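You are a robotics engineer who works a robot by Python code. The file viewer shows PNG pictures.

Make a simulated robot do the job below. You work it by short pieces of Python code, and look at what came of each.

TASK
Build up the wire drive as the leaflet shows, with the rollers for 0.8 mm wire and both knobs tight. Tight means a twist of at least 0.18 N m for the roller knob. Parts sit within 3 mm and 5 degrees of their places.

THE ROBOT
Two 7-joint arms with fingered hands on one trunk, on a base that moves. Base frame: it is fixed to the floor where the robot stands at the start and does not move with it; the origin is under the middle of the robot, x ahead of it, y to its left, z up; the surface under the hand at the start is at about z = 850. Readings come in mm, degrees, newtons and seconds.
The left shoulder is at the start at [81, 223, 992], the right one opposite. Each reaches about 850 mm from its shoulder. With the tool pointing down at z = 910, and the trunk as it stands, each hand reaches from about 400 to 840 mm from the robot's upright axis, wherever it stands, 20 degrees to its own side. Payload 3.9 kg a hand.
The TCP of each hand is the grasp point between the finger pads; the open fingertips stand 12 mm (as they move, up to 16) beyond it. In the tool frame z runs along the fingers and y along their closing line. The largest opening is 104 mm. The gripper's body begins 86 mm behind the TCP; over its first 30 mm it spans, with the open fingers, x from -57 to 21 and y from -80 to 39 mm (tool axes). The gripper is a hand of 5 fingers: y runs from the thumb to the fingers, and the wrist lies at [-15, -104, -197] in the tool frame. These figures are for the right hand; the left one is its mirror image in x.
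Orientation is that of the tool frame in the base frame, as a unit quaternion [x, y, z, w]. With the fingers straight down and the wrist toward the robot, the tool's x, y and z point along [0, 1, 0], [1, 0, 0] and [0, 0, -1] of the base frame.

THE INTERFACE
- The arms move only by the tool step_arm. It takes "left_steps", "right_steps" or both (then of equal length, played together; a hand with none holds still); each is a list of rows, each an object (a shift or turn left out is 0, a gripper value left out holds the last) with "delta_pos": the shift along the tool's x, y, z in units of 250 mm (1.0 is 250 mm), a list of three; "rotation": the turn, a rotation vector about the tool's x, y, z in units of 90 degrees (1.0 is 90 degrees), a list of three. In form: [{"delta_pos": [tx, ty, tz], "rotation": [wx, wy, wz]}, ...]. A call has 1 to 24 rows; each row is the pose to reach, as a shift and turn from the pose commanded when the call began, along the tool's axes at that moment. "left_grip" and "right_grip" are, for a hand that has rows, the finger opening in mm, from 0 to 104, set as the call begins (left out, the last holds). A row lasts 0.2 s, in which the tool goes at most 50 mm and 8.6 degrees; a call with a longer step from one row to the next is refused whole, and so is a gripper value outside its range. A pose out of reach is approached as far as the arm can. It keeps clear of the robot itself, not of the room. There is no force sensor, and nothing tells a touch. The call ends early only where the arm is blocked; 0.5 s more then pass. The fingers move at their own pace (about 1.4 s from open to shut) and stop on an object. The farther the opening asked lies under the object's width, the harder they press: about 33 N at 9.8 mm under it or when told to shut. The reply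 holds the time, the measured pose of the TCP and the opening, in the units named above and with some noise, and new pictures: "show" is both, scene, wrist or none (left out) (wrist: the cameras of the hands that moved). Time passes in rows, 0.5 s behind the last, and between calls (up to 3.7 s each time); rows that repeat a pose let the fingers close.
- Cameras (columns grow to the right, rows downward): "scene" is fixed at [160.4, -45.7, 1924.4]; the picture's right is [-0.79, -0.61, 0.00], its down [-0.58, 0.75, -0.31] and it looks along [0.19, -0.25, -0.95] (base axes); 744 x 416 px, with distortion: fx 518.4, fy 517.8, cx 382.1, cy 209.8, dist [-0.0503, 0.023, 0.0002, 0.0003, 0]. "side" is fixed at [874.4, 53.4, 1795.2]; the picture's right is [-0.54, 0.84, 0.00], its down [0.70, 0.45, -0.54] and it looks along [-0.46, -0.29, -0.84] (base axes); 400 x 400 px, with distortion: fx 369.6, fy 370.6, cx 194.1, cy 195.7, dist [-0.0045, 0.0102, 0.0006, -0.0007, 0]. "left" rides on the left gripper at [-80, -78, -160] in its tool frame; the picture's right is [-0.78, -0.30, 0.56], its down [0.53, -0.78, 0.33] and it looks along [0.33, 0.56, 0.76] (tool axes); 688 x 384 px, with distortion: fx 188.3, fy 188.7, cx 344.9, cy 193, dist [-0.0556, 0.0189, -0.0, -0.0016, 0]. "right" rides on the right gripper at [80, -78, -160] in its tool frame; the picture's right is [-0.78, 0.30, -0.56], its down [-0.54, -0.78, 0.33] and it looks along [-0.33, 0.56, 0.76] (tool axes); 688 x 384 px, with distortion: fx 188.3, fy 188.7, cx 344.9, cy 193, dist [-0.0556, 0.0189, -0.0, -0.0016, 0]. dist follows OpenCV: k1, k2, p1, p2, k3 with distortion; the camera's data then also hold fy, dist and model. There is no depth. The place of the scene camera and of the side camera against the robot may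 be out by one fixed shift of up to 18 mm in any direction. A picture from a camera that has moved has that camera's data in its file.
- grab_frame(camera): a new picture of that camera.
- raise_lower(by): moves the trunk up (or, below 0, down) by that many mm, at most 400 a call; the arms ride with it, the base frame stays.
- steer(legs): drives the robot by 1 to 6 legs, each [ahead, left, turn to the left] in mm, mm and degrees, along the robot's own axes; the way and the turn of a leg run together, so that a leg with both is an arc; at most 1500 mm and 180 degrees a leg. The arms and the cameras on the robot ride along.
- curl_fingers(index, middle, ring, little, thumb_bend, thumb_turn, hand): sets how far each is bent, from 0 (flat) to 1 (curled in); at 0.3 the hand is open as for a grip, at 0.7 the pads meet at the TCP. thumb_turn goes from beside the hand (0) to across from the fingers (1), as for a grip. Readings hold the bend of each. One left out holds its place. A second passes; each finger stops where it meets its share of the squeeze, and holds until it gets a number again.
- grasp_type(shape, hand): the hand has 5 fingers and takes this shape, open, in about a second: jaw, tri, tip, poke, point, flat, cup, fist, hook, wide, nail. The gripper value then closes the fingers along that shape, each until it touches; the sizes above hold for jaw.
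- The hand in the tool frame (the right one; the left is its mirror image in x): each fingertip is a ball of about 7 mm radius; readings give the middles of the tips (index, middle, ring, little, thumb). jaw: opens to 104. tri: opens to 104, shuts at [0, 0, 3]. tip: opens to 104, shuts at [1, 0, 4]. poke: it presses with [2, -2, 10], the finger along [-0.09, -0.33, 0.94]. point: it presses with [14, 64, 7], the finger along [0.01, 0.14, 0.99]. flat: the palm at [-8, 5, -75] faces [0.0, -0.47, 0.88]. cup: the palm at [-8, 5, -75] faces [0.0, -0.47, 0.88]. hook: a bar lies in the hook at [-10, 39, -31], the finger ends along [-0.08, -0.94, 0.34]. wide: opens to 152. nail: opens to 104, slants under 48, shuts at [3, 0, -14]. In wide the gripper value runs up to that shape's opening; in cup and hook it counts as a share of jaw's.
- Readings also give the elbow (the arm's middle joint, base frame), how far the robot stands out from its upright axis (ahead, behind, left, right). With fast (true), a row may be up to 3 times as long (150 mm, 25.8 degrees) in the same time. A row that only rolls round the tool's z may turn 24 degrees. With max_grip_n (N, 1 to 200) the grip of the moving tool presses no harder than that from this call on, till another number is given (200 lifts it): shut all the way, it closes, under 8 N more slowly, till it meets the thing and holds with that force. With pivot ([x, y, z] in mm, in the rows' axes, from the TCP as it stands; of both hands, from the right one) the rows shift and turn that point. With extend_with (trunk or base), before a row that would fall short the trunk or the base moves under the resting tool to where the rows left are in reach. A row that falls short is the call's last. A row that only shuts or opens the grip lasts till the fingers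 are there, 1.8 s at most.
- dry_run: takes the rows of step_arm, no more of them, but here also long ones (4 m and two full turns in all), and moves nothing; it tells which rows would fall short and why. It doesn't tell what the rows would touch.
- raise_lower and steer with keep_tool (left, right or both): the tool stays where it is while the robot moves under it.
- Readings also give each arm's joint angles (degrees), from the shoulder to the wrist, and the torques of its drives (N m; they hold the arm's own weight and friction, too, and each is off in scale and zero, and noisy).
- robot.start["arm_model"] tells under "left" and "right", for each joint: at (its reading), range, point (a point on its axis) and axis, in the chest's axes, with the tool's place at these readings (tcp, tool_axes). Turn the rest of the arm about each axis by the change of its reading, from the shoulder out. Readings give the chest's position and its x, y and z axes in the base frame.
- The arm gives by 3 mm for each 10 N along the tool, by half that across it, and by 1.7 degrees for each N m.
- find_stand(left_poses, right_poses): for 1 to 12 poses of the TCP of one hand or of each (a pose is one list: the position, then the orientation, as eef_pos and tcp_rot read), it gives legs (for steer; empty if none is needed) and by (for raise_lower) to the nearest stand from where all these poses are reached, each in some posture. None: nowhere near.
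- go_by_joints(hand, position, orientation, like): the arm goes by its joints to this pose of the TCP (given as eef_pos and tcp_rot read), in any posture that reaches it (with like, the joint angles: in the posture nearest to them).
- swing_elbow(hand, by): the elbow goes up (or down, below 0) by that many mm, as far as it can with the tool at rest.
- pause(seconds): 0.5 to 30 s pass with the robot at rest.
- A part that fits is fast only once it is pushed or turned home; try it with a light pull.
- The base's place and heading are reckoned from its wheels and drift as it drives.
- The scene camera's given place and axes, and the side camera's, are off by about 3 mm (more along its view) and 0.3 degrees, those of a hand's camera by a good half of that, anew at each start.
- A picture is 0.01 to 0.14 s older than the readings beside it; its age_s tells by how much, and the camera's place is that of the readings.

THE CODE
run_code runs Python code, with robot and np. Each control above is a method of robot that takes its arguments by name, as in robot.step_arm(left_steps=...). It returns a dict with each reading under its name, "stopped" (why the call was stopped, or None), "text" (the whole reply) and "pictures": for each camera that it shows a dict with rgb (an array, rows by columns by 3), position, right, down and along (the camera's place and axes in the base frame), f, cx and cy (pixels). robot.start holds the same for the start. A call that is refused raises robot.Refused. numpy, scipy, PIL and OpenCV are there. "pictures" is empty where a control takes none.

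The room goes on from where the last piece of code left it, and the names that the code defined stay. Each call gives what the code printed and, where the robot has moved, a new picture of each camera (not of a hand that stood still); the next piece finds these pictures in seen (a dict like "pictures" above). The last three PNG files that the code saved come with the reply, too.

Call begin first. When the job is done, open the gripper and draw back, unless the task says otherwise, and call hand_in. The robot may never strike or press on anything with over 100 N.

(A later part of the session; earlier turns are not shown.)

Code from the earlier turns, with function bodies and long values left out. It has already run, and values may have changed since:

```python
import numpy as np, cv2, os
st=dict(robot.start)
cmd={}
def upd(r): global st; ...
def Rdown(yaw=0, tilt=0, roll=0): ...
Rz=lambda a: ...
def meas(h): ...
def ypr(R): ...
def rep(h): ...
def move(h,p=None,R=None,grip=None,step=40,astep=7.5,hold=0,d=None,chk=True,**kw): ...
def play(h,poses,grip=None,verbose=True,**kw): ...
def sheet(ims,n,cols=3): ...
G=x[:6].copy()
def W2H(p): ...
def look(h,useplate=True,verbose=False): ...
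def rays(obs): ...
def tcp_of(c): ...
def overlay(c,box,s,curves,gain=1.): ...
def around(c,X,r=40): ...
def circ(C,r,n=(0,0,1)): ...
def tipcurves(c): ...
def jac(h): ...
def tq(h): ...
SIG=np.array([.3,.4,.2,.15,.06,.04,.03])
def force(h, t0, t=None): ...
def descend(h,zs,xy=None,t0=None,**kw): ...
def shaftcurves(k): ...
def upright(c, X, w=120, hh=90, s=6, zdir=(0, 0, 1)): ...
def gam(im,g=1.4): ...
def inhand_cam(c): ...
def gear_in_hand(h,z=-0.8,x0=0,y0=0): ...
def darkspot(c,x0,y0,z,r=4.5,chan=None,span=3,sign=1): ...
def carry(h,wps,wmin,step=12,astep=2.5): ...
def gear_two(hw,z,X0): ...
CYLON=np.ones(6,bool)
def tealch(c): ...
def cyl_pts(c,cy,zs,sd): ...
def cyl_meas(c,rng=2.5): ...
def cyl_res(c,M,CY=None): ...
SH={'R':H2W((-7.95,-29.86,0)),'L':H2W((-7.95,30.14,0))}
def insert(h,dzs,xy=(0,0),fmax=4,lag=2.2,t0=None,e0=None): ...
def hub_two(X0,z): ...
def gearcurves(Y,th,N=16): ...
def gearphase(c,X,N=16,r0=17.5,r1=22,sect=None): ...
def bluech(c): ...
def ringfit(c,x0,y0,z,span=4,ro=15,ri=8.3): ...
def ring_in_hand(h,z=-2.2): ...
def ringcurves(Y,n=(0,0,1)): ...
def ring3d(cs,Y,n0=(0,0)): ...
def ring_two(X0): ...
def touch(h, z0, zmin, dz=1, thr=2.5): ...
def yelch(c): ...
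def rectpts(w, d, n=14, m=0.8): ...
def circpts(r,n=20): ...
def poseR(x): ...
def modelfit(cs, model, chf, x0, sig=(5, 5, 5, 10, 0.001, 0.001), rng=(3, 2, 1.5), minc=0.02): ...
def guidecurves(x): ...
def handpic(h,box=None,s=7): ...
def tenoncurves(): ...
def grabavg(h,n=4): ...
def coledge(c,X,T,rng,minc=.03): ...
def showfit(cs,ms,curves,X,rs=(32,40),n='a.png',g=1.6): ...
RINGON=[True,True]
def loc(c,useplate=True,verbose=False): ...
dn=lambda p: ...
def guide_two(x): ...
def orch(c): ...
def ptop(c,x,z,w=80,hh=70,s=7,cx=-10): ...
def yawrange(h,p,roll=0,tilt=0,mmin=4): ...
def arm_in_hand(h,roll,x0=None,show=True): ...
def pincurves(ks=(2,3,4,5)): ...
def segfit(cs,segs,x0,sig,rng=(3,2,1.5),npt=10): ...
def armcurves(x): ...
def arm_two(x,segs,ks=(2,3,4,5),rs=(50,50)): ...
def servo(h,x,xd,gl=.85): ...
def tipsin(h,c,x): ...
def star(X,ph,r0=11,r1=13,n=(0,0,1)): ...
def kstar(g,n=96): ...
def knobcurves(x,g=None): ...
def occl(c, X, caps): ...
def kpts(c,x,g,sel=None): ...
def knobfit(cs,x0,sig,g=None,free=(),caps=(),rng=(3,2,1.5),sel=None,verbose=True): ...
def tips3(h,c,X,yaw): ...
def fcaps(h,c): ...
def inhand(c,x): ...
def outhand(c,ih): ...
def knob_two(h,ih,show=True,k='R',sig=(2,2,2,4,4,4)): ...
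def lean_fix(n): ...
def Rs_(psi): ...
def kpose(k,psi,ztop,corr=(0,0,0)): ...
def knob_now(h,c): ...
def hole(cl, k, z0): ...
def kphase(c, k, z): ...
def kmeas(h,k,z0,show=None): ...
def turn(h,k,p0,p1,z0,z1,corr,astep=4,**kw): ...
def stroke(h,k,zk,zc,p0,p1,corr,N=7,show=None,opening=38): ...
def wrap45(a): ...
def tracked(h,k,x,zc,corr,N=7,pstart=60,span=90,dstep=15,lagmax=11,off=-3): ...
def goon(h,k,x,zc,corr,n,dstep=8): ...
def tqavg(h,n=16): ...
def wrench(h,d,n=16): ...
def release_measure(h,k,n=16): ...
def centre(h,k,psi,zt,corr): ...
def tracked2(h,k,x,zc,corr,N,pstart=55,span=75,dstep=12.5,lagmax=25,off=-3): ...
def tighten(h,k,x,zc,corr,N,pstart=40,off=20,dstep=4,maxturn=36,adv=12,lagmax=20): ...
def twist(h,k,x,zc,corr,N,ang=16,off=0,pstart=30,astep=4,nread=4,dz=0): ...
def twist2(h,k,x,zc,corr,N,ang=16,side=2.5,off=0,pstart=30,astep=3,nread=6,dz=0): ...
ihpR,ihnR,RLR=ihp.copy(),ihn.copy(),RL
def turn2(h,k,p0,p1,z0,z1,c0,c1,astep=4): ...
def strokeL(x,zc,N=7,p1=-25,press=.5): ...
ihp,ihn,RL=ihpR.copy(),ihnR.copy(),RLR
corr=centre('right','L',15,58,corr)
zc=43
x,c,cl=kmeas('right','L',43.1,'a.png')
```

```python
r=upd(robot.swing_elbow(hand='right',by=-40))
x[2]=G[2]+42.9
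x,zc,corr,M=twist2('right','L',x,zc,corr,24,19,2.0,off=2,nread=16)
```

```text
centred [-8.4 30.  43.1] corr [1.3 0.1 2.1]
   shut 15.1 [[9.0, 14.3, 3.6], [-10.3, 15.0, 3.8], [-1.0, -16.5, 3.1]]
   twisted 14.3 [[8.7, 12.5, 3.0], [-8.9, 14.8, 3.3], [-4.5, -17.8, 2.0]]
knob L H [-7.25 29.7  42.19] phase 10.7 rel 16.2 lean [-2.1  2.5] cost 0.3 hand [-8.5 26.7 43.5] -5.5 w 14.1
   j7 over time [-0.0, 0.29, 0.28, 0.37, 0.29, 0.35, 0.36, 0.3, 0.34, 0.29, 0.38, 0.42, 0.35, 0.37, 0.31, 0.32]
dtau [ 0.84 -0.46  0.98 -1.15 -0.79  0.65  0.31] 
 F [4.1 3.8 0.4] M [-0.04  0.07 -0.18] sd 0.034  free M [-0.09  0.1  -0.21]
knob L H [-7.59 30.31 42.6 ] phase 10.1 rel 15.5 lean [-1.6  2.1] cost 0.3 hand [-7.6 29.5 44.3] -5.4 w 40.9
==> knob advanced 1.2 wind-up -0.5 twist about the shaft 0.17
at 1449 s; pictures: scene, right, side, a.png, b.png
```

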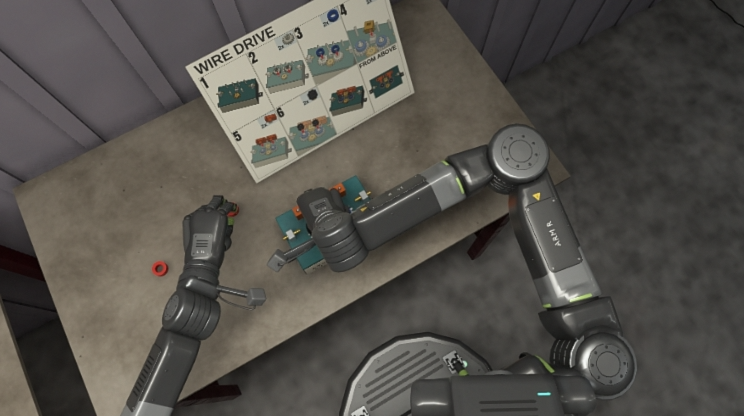

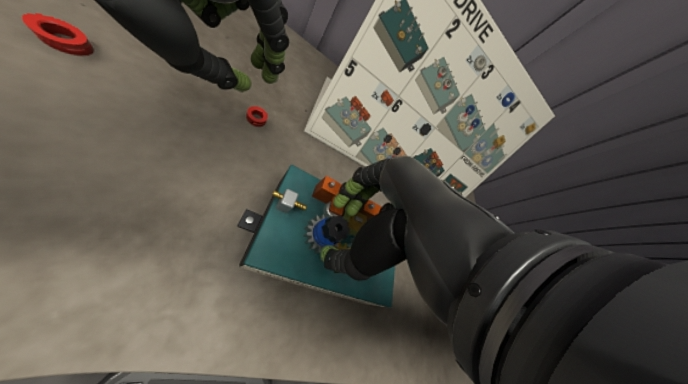

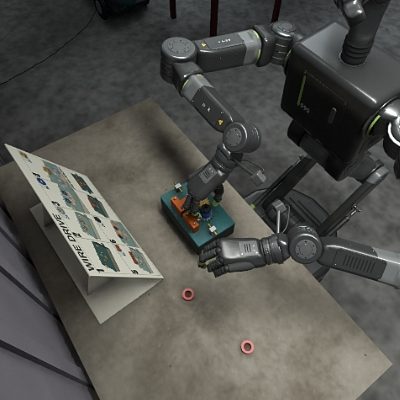

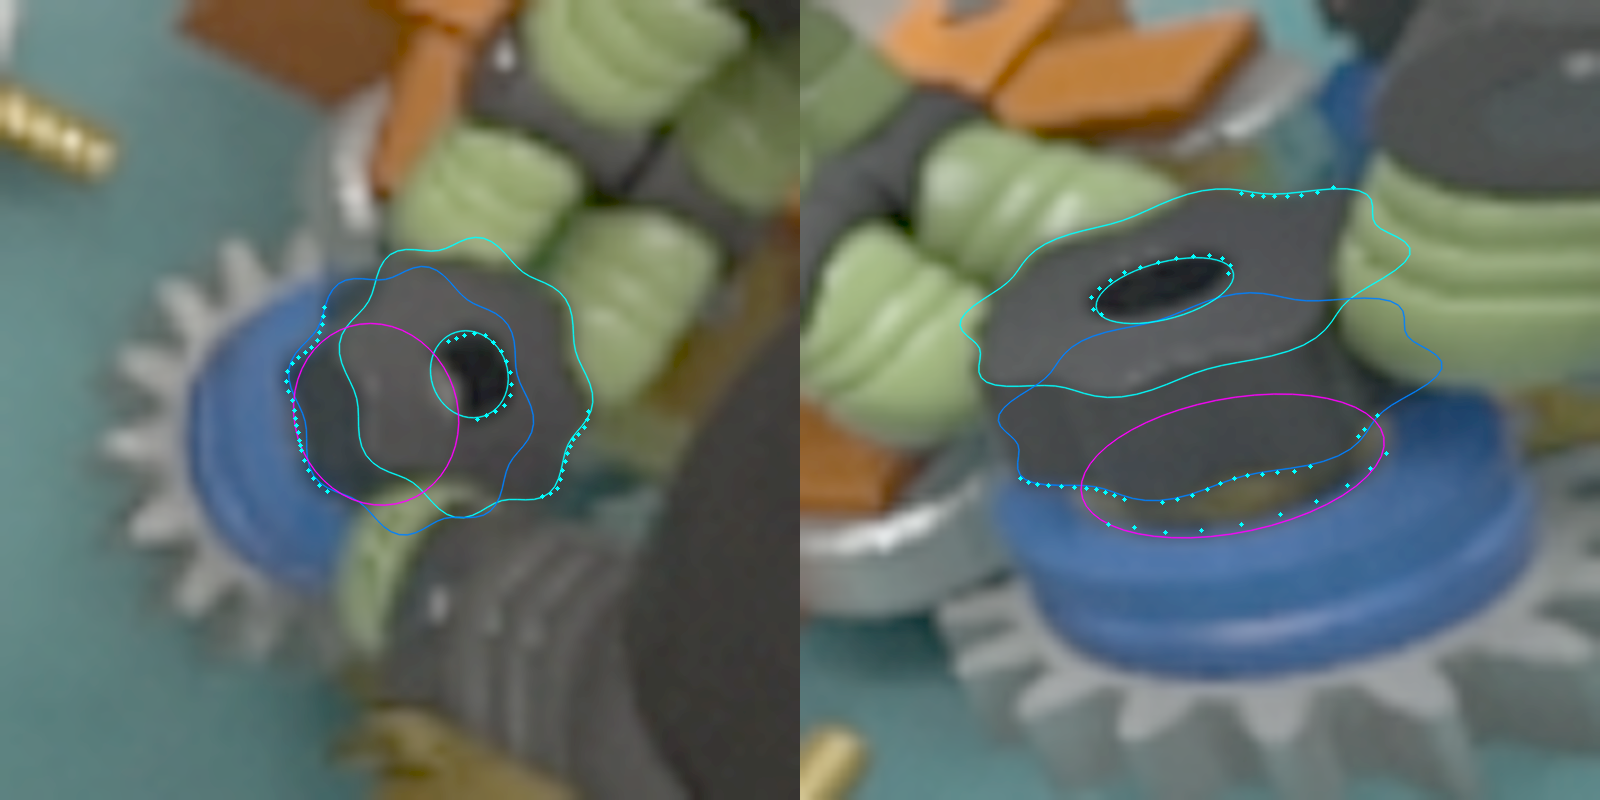

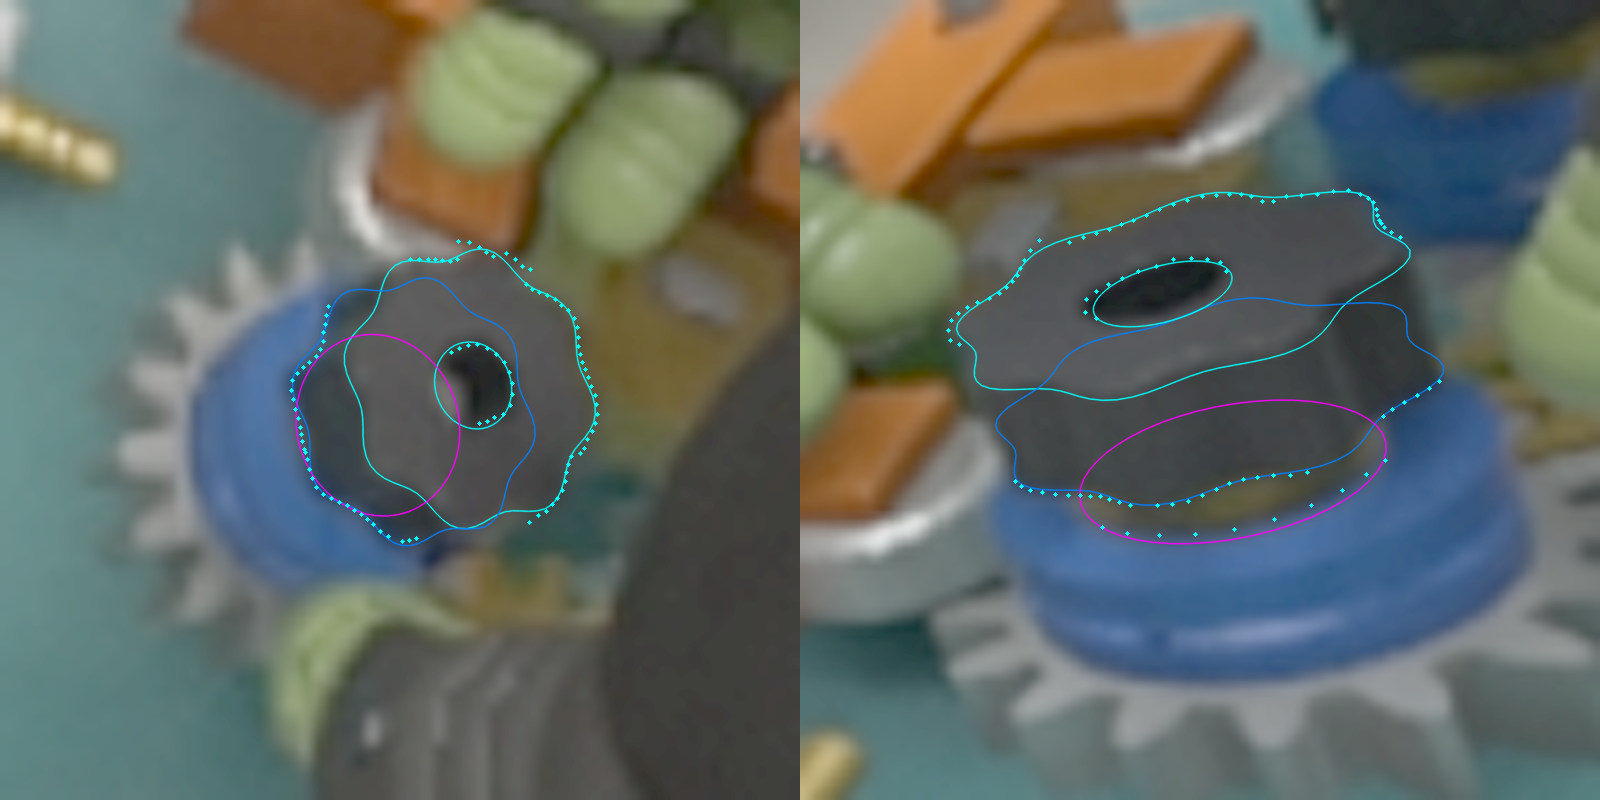

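```python
def tw(N,ang,side,off,pstart=35,nread=14,dz=0):
    global x,zc,corr
    x[2]=G[2]+42.9;x,zc,corr,M=twist2('right','L',x,zc,corr,N,ang,side,off=off,pstart=pstart,nread=nread,dz=dz);return M
M=tw(30,17,0.7,-3,pstart=40)
```

```text
centred [-7.6 30.2 43.1] corr [1.9 0.1 1.5]
   shut 13.7 [[10.2, 13.4, 3.7], [-7.9, 14.1, 3.8], [-0.2, -18.2, 2.7]]
   twisted 12.0 [[12.7, 10.4, 3.6], [-11.9, 11.1, 2.9], [-2.1, -16.5, 3.3]]
knob L H [-8.06 30.42 43.12] phase 23.7 rel -11.0 lean [-2.6  5. ] cost 0.27 hand [-2.9 22.1 42.4] 34.7 w 10.0
   j7 over time [0.2, 0.28, 0.48, 0.5, 0.32, 0.25, 0.26, 0.22, 0.2, -0.06, 0.16, 0.31, 0.46, 0.48]
dtau [-0.19 -2.77  1.17  1.38  0.49  1.28  0.29] 
 F [-1.8  5.8  0.2] M [ 0.07 -0.03 -0.05] sd 0.03  free M [ 0.17 -0.07 -0.03]
knob L H [-7.32 30.19 42.64] phase 29.0 rel -6.3 lean [-0.6  3.5] cost 0.46 hand [-6.6 29.7 43. ] 35.3 w 38.9
==> knob advanced -18.9 wind-up 5.4 twist about the shaft 0.03
at 1472 s; pictures: scene, right, side, a.png, b.png
```

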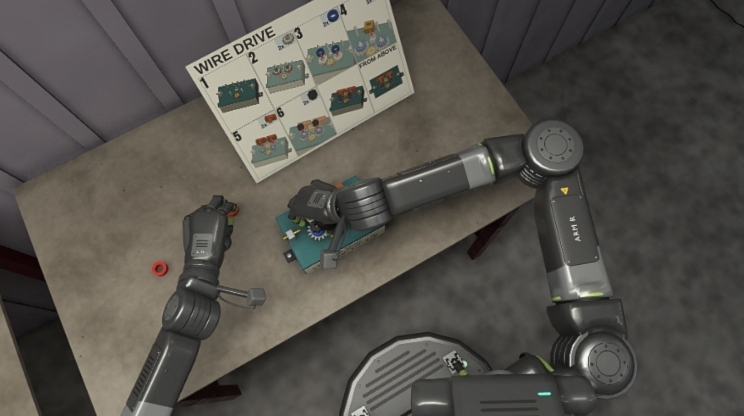

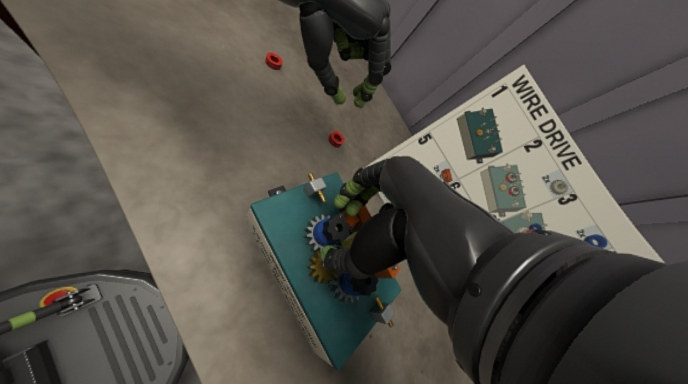

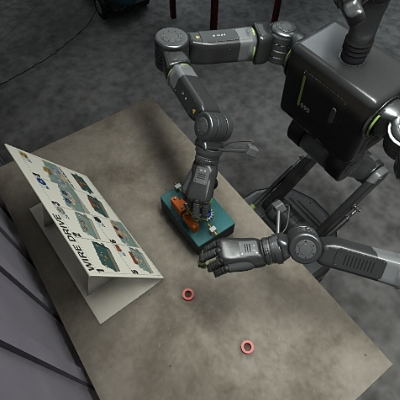

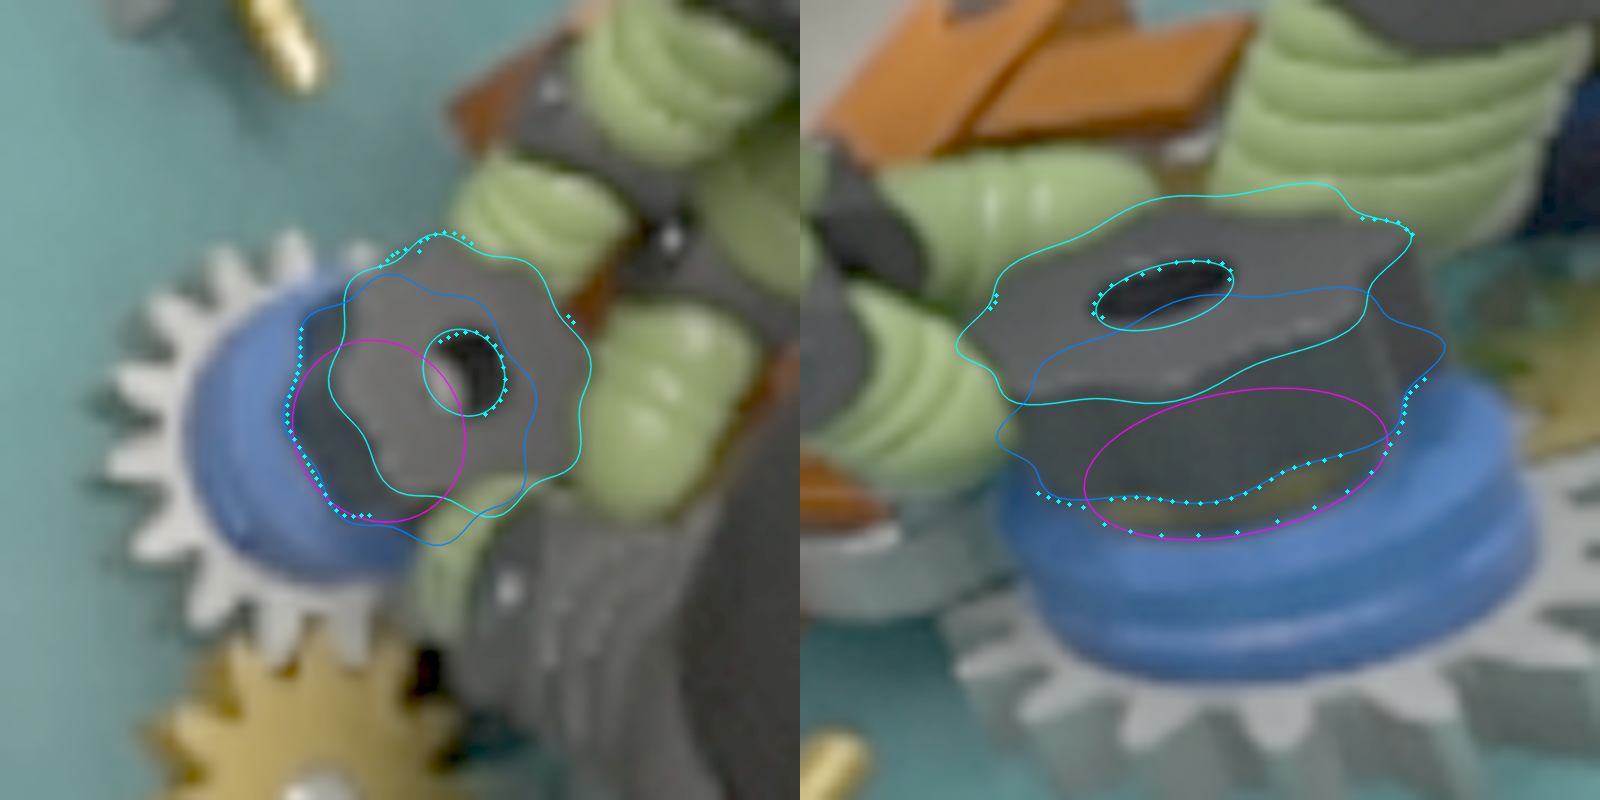

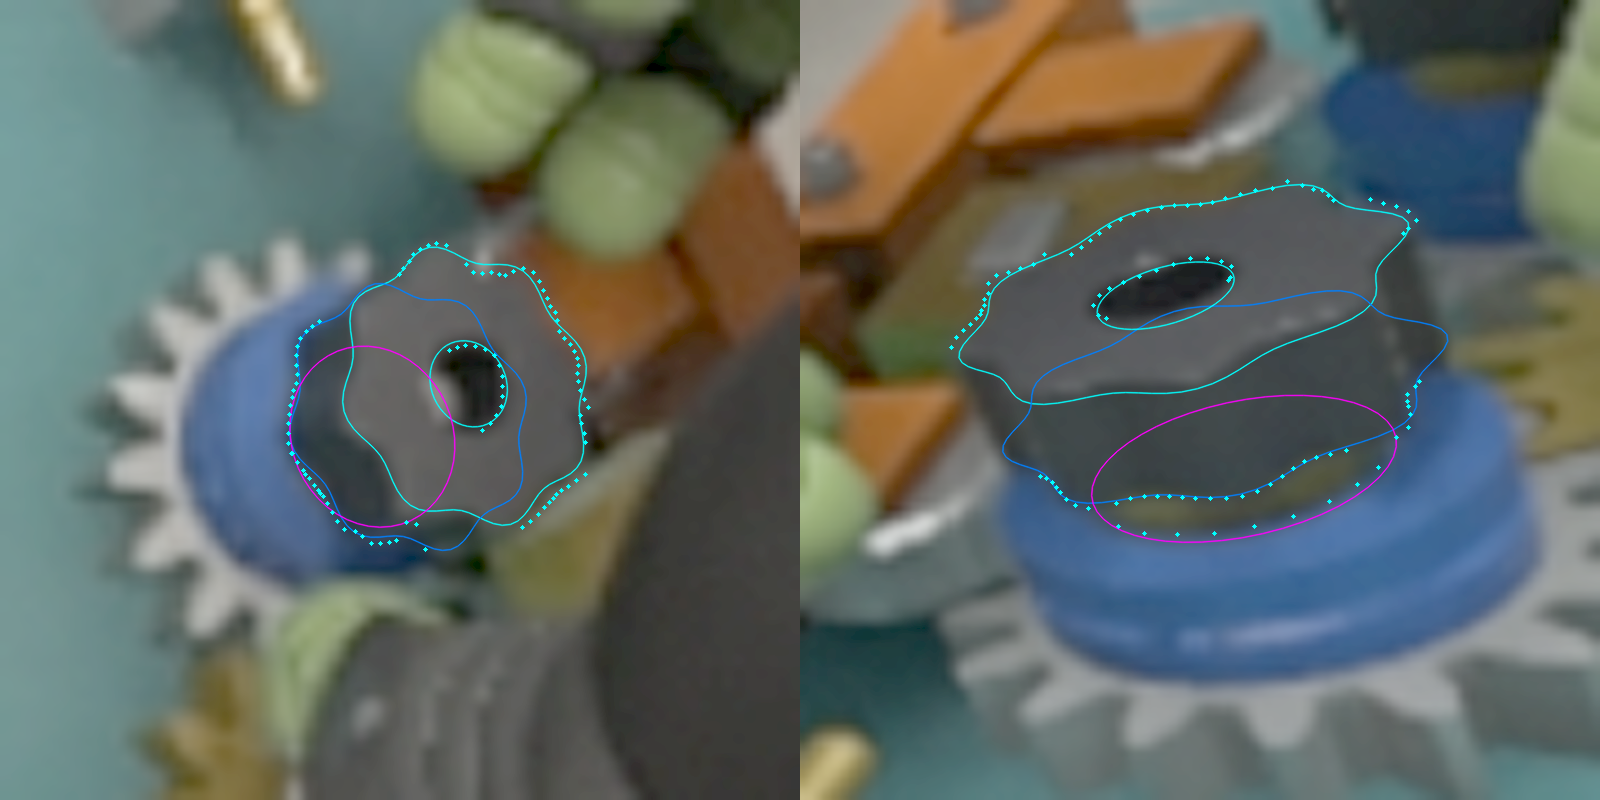

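```python
cl_before=cl
M=tw(19,15,0.5,2,pstart=30)
```

```text
centred [-7.9 30.1 42.3] corr [1.  0.2 1.2]
   shut 14.2 [[9.8, 14.7, 4.2], [-9.7, 15.9, 4.0], [0.4, -17.0, 2.8]]
   twisted 14.1 [[9.8, 14.7, 4.2], [-9.7, 15.9, 4.0], [-1.0, -17.8, 2.6]]
knob L H [-7.25 29.9  42.3 ] phase 12.1 rel -4.2 lean [-0.2  2.8] cost 0.23 hand [-8.6 29.8 42.3] 16.4 w 13.9
   j7 over time [0.09, 0.07, 0.17, 0.07, 0.06, 0.12, 0.07, 0.07, 0.04, 0.07, 0.04, 0.06, 0.06, 0.06]
dtau [ 1.41  0.42  1.08 -0.94 -0.64  0.18  0.08] 
 F [2.6 0.7 2.2] M [ 0.01  0.04 -0.02] sd 0.032  free M [-0.    0.06 -0.02]
knob L H [-7.45 30.   42.44] phase 11.7 rel -4.5 lean [-0.6  2.8] cost 0.33 hand [-7.6 30.2 42.2] 16.2 w 40.4
==> knob advanced 17.4 wind-up -0.4 twist about the shaft 0.02
at 1494 s; pictures: scene, right, side, a.png, b.png
```

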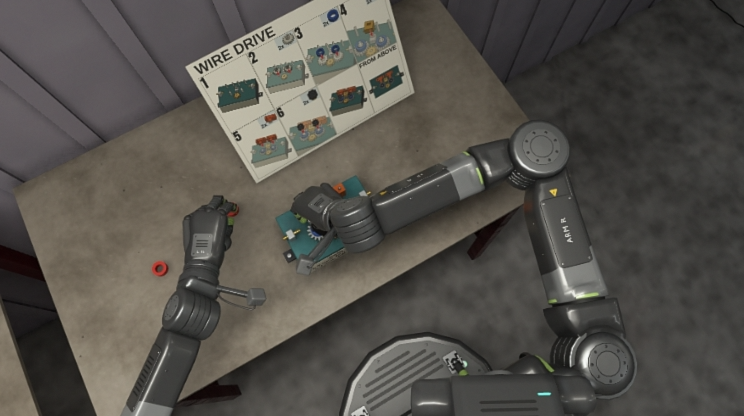

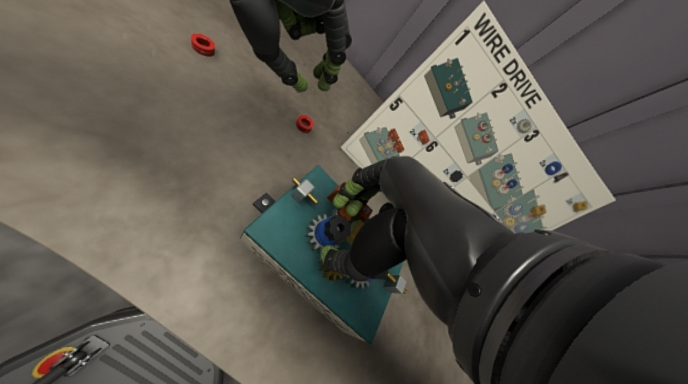

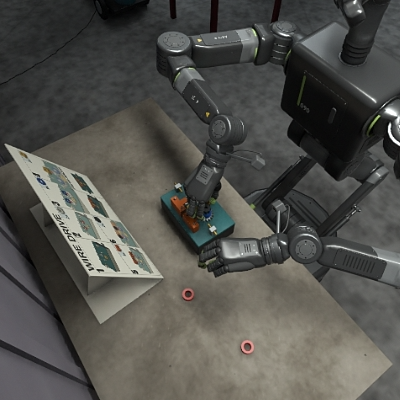

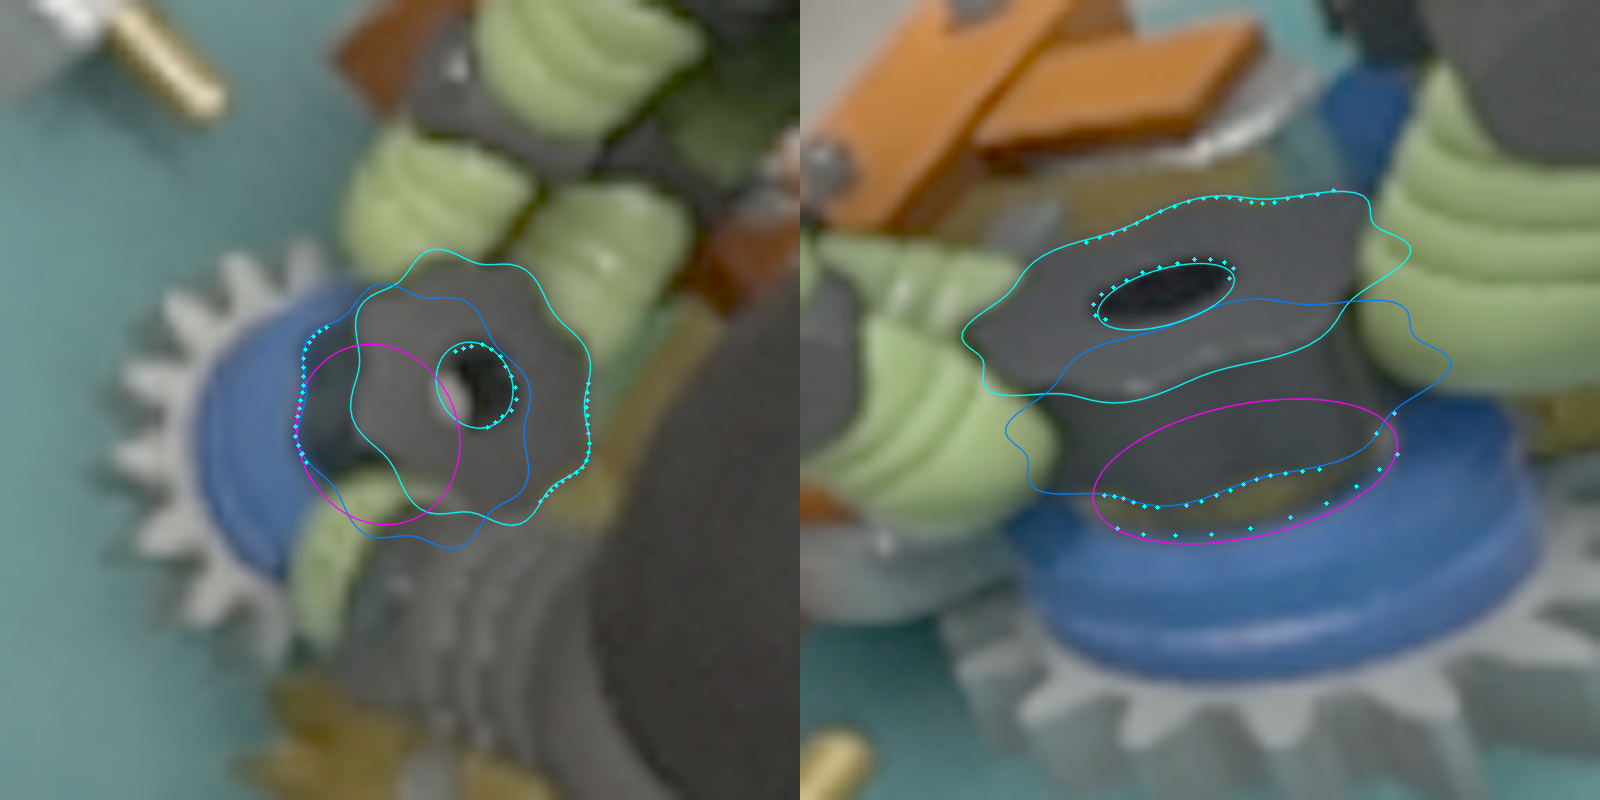

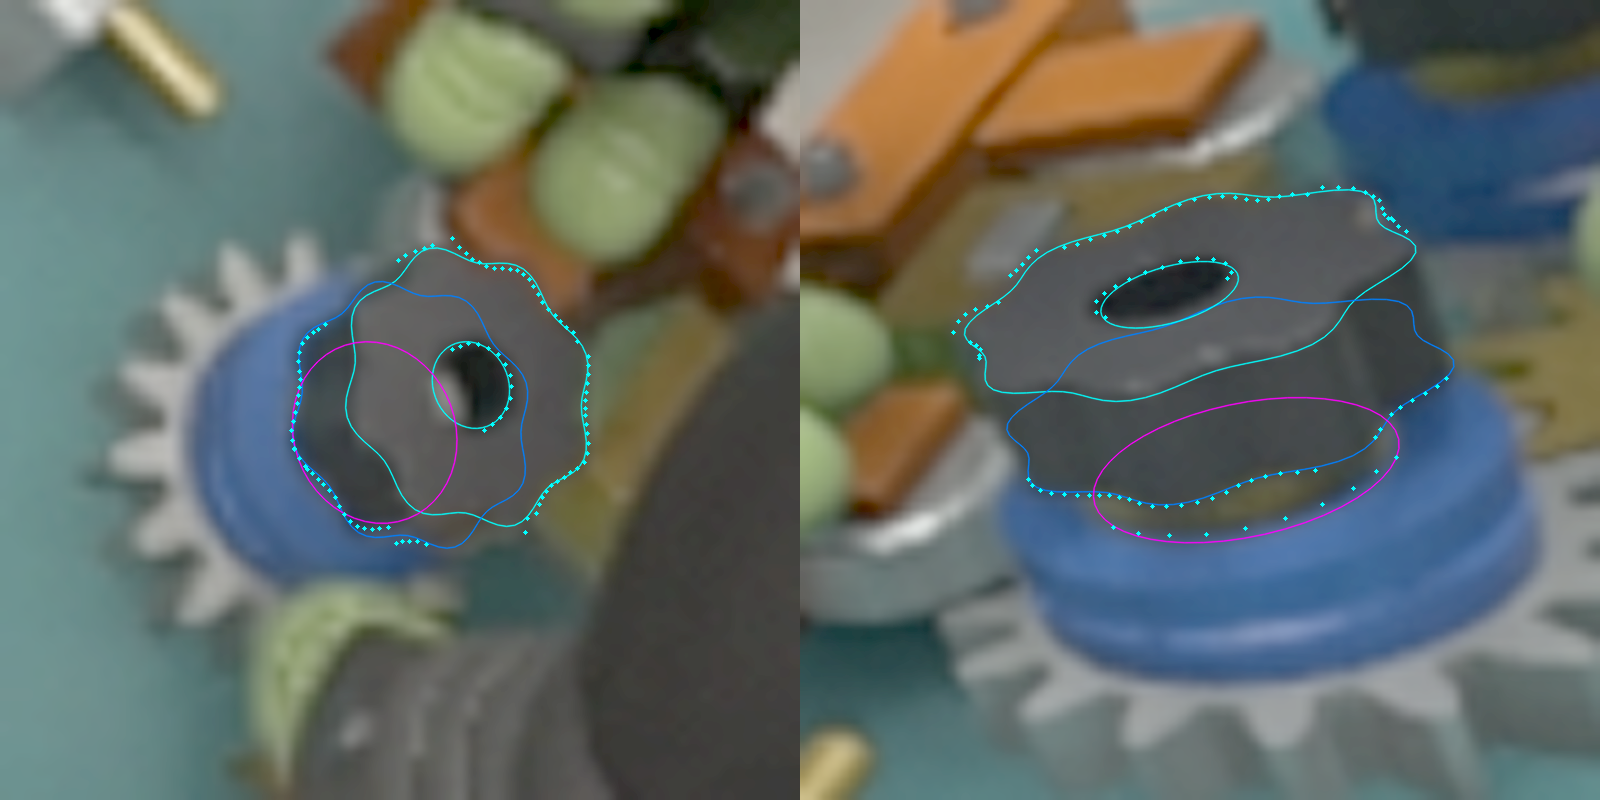

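```python
x[2]=G[2]+42.9
x,zc,corr,tot=tracked2('right','L',x,zc,corr,14,pstart=55,span=75,dstep=12.5,lagmax=14,off=-2);print(tot)
x,w,c=release_measure('right','L',14)
```

```text
centred [-8.5 29.8 42.4] corr [ 0.7 -0.6  1.3]
knob L H [-8.14 30.16 43.47] phase 13.1 rel 3.3 lean [-2.1  2.7] cost 0.33 hand [-8.4 30.  42.2] 54.8 w 18.3
   tips [[9.1, 14.3, 3.6], [-9.5, 15.4, 4.1], [-0.2, -17.6, 2.6]]
knob L H [-7.95 29.97 43.  ] phase 11.7 rel 14.2 lean [-3.1  2.8] cost 0.29 hand [-8.6 30.3 42.2] 42.5 w 17.7
   hand turned 12.5 knob -0.0 lag 12.5 [-1.06 -0.27  0.05] [[9.1, 14.3, 3.6], [-7.6, 15.6, 3.5], [-2.1, -17.7, 3.3]]
knob L H [-7.34 30.   42.51] phase 12.7 rel -17.4 lean [-2.2  1.6] cost 0.26 hand [-9.4 31.6 42.2] 30.2 w 18.3
   hand turned 25.0 knob -1.0 lag 26.0 [-1.49 -0.83  0.03] [[9.1, 12.9, 2.8], [-10.2, 15.7, 4.3], [1.5, -17.4, 1.9]]
-1.0481695031603238
dtau [ 1.05  2.84 -0.64 -2.09 -0.81 -1.18 -0.13] 
 F [ 3.5 -4.7  0.7] M [-0.13  0.03 -0.14] sd 0.03  free M [-0.27  0.09 -0.18]
knob L H [-7.39 30.15 42.55] phase 5.9 rel 21.2 lean [-1.6  3.1] cost 0.32 hand [-7.9 29.6 42.5] 29.7 w 38.8
at 1519 s; pictures: scene, right, side, b.png
```

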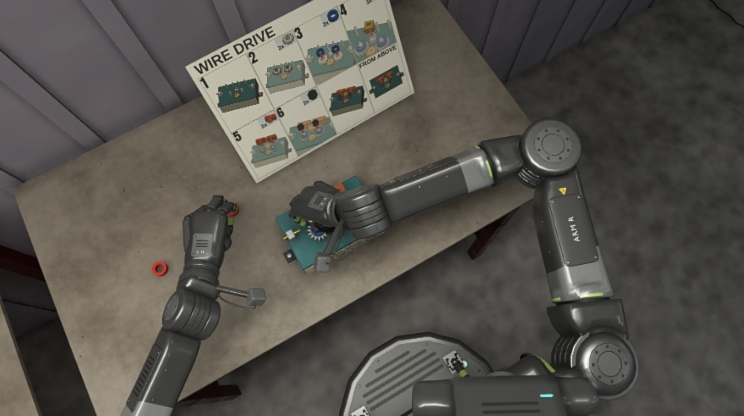

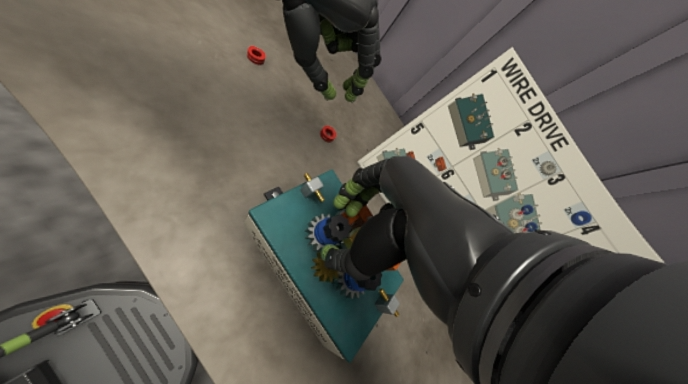

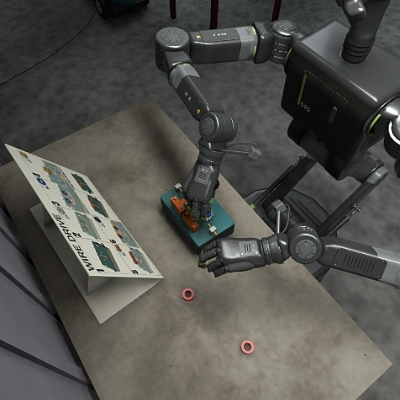

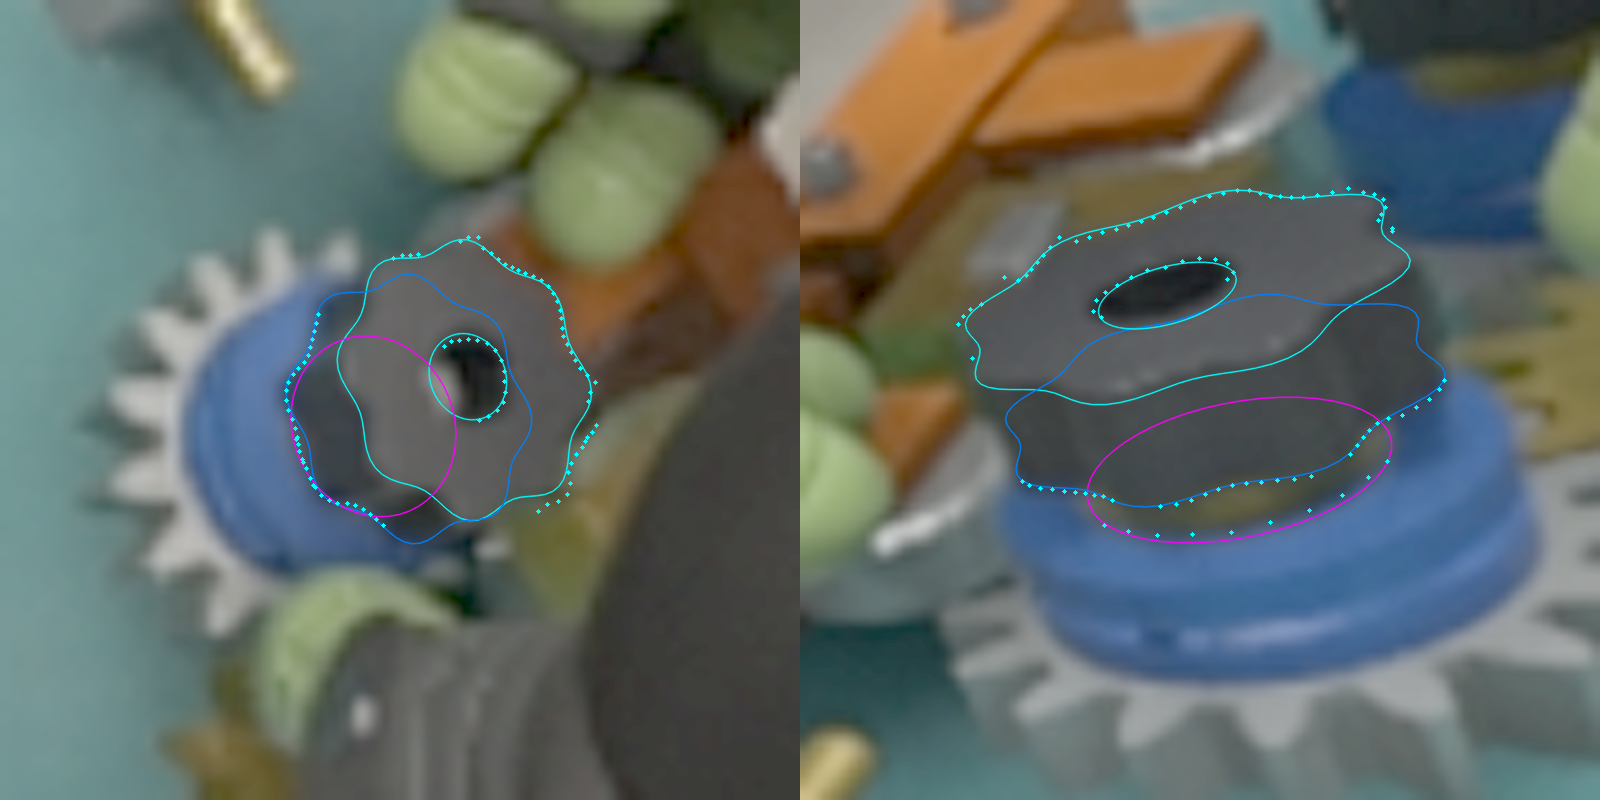

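```python
def twist3(h,k,x,zc,corr,N,ang=18,side=1.2,off=2,pstart=30,astep=3,nread=14,dy=0):
    zk=42.9;psi=ypr(cmd[h][1])[0];p0=pstart+wrap45(x[3]+off-pstart)
    turn(h,k,psi,p0+4,zc,zk-.2,corr,7);zc=zk-.2;turn(h,k,p0+4,p0,zc,zc,corr,2)
    for i in range(3):
        c=loc(grabavg(h,2));xx=knobfit([c],np.r_[SH[k][:2],G[2]+zk,x[3],0,0],(2,2,.01,3,.01,.01),caps=fcaps(h,c),verbose=False)[0]
        e=W2H(xx[:3])+[0,0,-.2]+Rz(p0).apply([dy,0,0])-knob_now(h,c)[0]
        if np.abs(e).max()<.45:break
        corr=corr+e*.8;move(h,*kpose(k,p0,zc,corr),verbose=False,chk=False)
    print('start yaw',round(p0,1),'centring left',e.round(1))
    move(h,grip=0,hold=10,max_grip_n=N,verbose=False);print('   shut',st[h+'_width'],[st[h+'_fingertips'][j] for j in(0,1,4)]);P0=meas(h)[0]
    n=int(np.ceil(ang/astep));sd=Rz(p0-ang/2).apply([0,-side,0])
    play(h,[kpose(k,p0-ang*u,zc,corr+sd*u) for u in np.arange(1,n+1)/n],verbose=False);T=[tq(h)];D=[]
    for i in range(nread-1):
        upd(robot.pause(seconds=.5));T.append(tq(h));d=Rz(-p0).apply(meas(h)[0]-P0);D.append(round(float(d[1]),1))
        if d[1]<-4.5 or st[h+'_fingertips'][4][0]>4 or st[h+'_width']<12:print('   sliding off, let go');break
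    print('   held',st[h+'_width'],[st[h+'_fingertips'][j] for j in(0,1,4)],'side',D)
    c=look(h);arm=(tcp_of(c)[0]-np.r_[SH[k][:2],0])/1000;sheet([overlay(c,(300,188,372,260),8,[],2)],'a.png',1)
    move(h,grip=40,hold=5,verbose=False);b=tqavg(h,12);T=np.array(T)
    J=jac(h);s=SIG*.45+.005;A=np.vstack([J.T/s[:,None],np.diag([1/10,1/10,1/10,1/.08,1/.08,1/5.])]);Ai=np.linalg.pinv(A)[:,:7]
    Ws=np.array([Ai@((t-b)/s) for t in T]);Ms=-(Ws[:,5]+arm[0]*Ws[:,1]-arm[1]*Ws[:,0]);print('   twist over time',Ms.round(2),'F',Ws[:,:3].mean(0).round(1))
    x2,c,cl=kmeas(h,k,zk,'b.png');print('==> knob advanced',round(-wrap45(x2[3]-x[3]),1),'mean twist',round(Ms[2:].mean(),2));return x2,zc,corr,Ms
x,zc,corr,Ms=twist3('right','L',x,zc,corr,22,18,1.2,2,pstart=25)
```

```text
start yaw 7.9 centring left [-0.6 -0.6 -0.2]
   shut 15.6 [[9.6, 13.0, 4.0], [-7.2, 14.1, 4.3], [-0.1, -18.9, 3.8]]
   sliding off, let go
   held 12.8 [[9.2, 14.7, 5.4], [-8.8, 8.9, 2.4], [2.2, -19.2, 2.9]] side [0.1, -0.4, -0.5, -0.5, -3.6, -5.3]
   twist over time [0.12 0.11 0.11 0.15 0.17 0.15 0.05] F [2.6 1.9 0.2]
knob L H [-7.42 29.71 42.37] phase 3.2 rel 13.3 lean [-2.1  2.3] cost 0.35 hand [-7.3 27.7 42.6] -10.0 w 40.0
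==> knob advanced 2.6 mean twist 0.13
at 1539 s; pictures: scene, right, side, a.png, b.png
```

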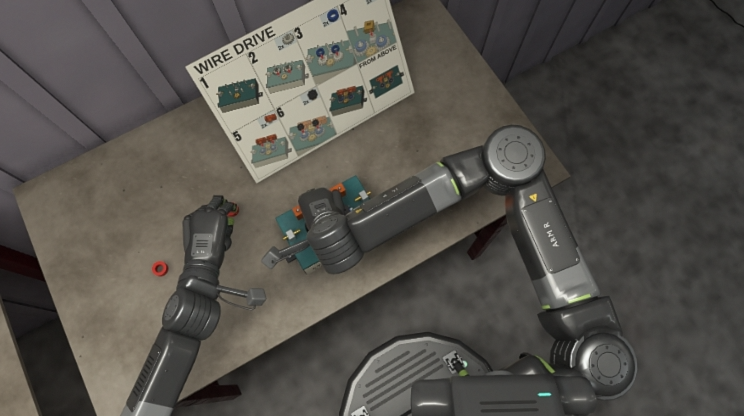

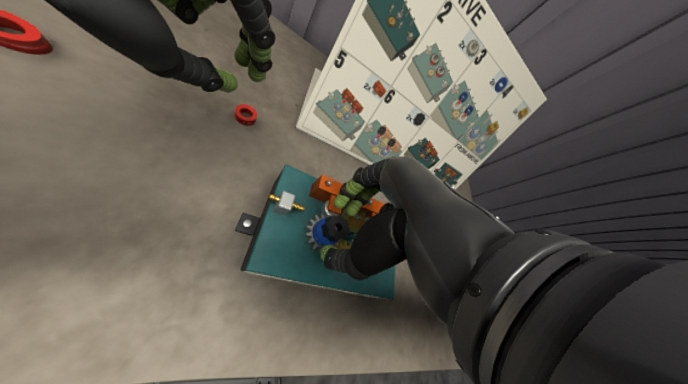

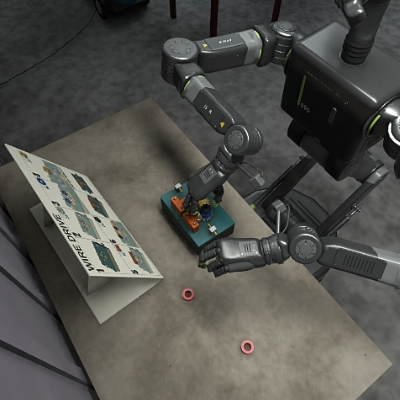

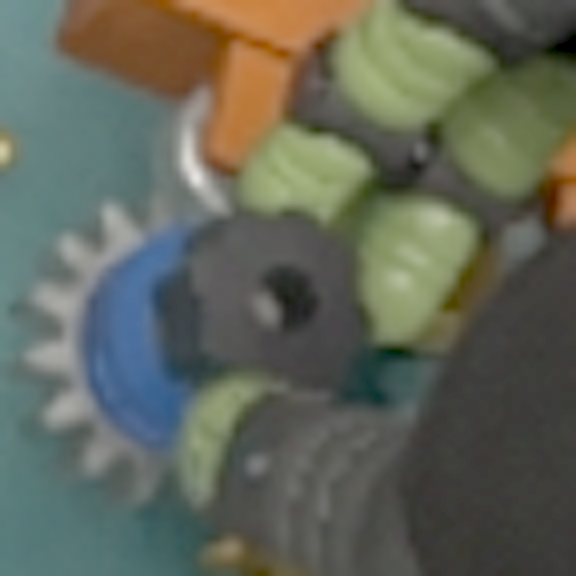

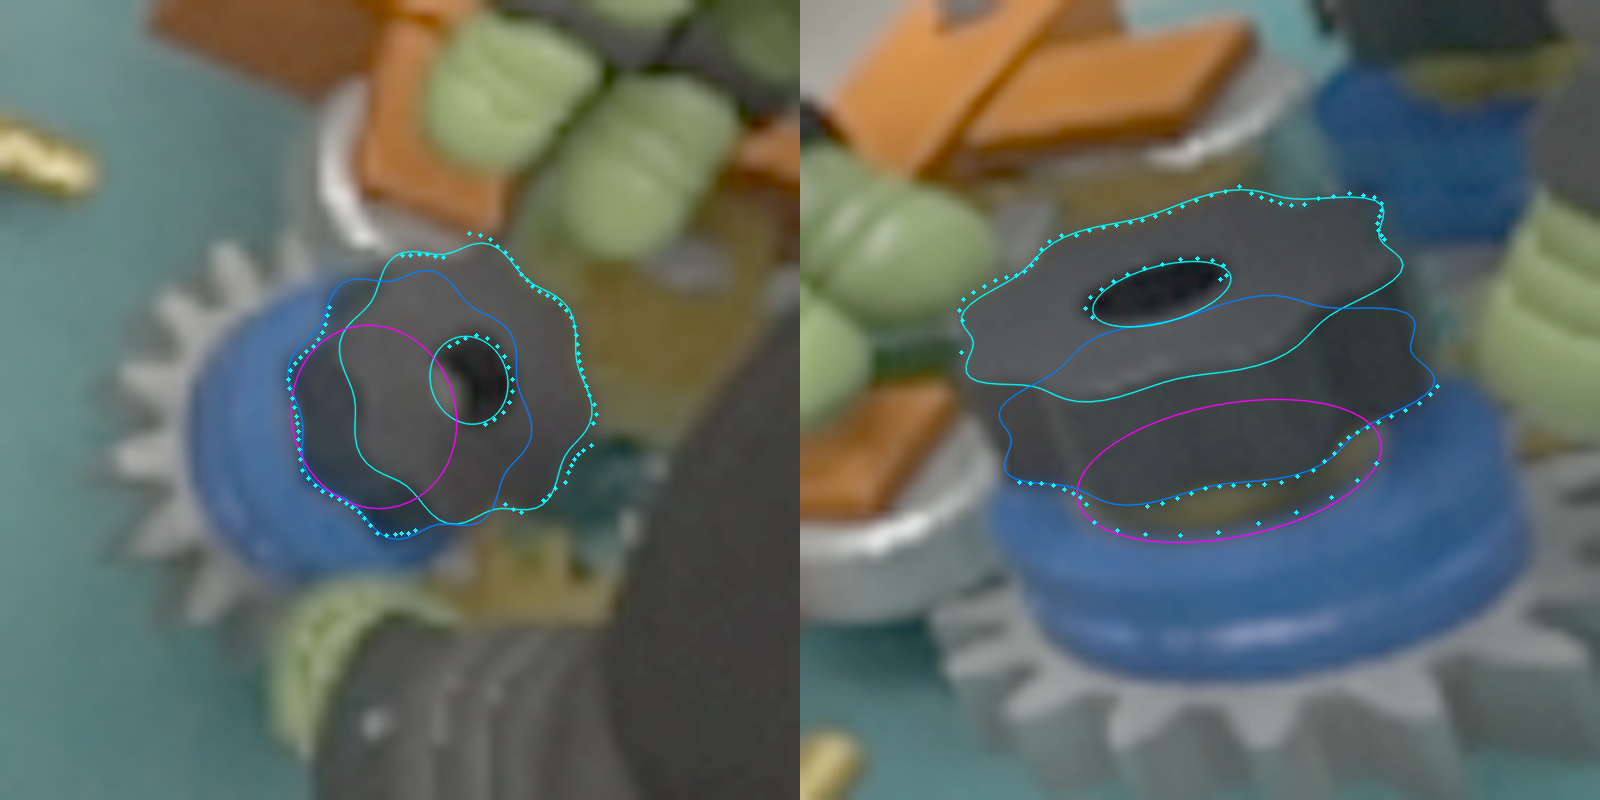

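```python
def aim(h,k,x,p0,zc,corr,off=(0,0)):
    for i in range(4):
        c=loc(grabavg(h,2));xx=knobfit([c],np.r_[SH[k][:2],G[2]+42.9,x[3],0,0],(2,2,.01,3,.01,.01),caps=fcaps(h,c),verbose=False)[0]
        e=W2H(xx[:3])+[0,0,zc-42.9]+Rz(p0).apply([off[0],off[1],0])-knob_now(h,c)[0]
        if np.abs(e).max()<.45 or i==3:break
        corr=corr+e*.75;move(h,*kpose(k,p0,zc,corr),verbose=False,chk=False)
    print('start yaw',round(p0,1),'centring left',e.round(1));return corr
def Mser(h,k,T,b,arm):
    J=jac(h);s=SIG*.45+.005;A=np.vstack([J.T/s[:,None],np.diag([1/10,1/10,1/10,1/.08,1/.08,1/5.])]);Ai=np.linalg.pinv(A)[:,:7]
    Ws=np.array([Ai@((t-b)/s) for t in T]);return -(Ws[:,5]+arm[0]*Ws[:,1]-arm[1]*Ws[:,0]),Ws
move('right',d=(0,0,45),step=10,verbose=False)
upd(robot.grasp_type(shape='tip',hand='right'))
p0=35+wrap45(x[3]+22.5-35);zc=42.5
move('right',*kpose('L',p0,70,corr),grip=38,hold=3)
move('right',*kpose('L',p0,zc,corr),step=6)
corr=aim('right','L',x,p0,zc,corr,(0.5,0))
move('right',grip=0,hold=10,max_grip_n=15);upd(robot.pause(seconds=3))
print(st['right_width'],st['right_fingertips'])
x1,c,cl=kmeas('right','L',42.9,'a.png')
```

```text
right t 1543.3 pos [483.04  32.89 978.2 ] ytr [25.79  0.06  1.94] err [-0.82  0.37 -0.81] [0.43 0.14 0.04] w 38.2 q [102.  24. -90. 107.  66. -71.  63.] stop None
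right t 1544.7 pos [482.76  32.77 950.6 ] ytr [25.79  0.06  1.94] err [-1.1   0.26 -0.91] [0.43 0.14 0.04] w 38.0 q [ 99.  24. -91. 108.  62. -69.  65.] stop None
start yaw 25.7 centring left [ 0.1 -0.3 -0.9]
right t 1549.0 pos [483.11  35.08 950.9 ] ytr [25.79  0.06  1.94] err [-1.19  1.5  -0.94] [0.43 0.14 0.04] w 19.0 q [ 99.  24. -91. 107.  62. -70.  65.] stop None
19.6 [[-0.2, 16.1, 3.8], [-8.7, -2.0, -57.7], [-25.2, -4.0, -65.7], [-37.5, -4.2, -69.9], [0.8, -18.4, 4.0]]
knob L H [-7.29 30.03 42.39] phase 2.4 rel 21.6 lean [-1.   2.6] cost 0.27 hand [-7.9 30.9 42.5] 25.8 w 19.6
at 1552 s; pictures: scene, right, side, a.png
```

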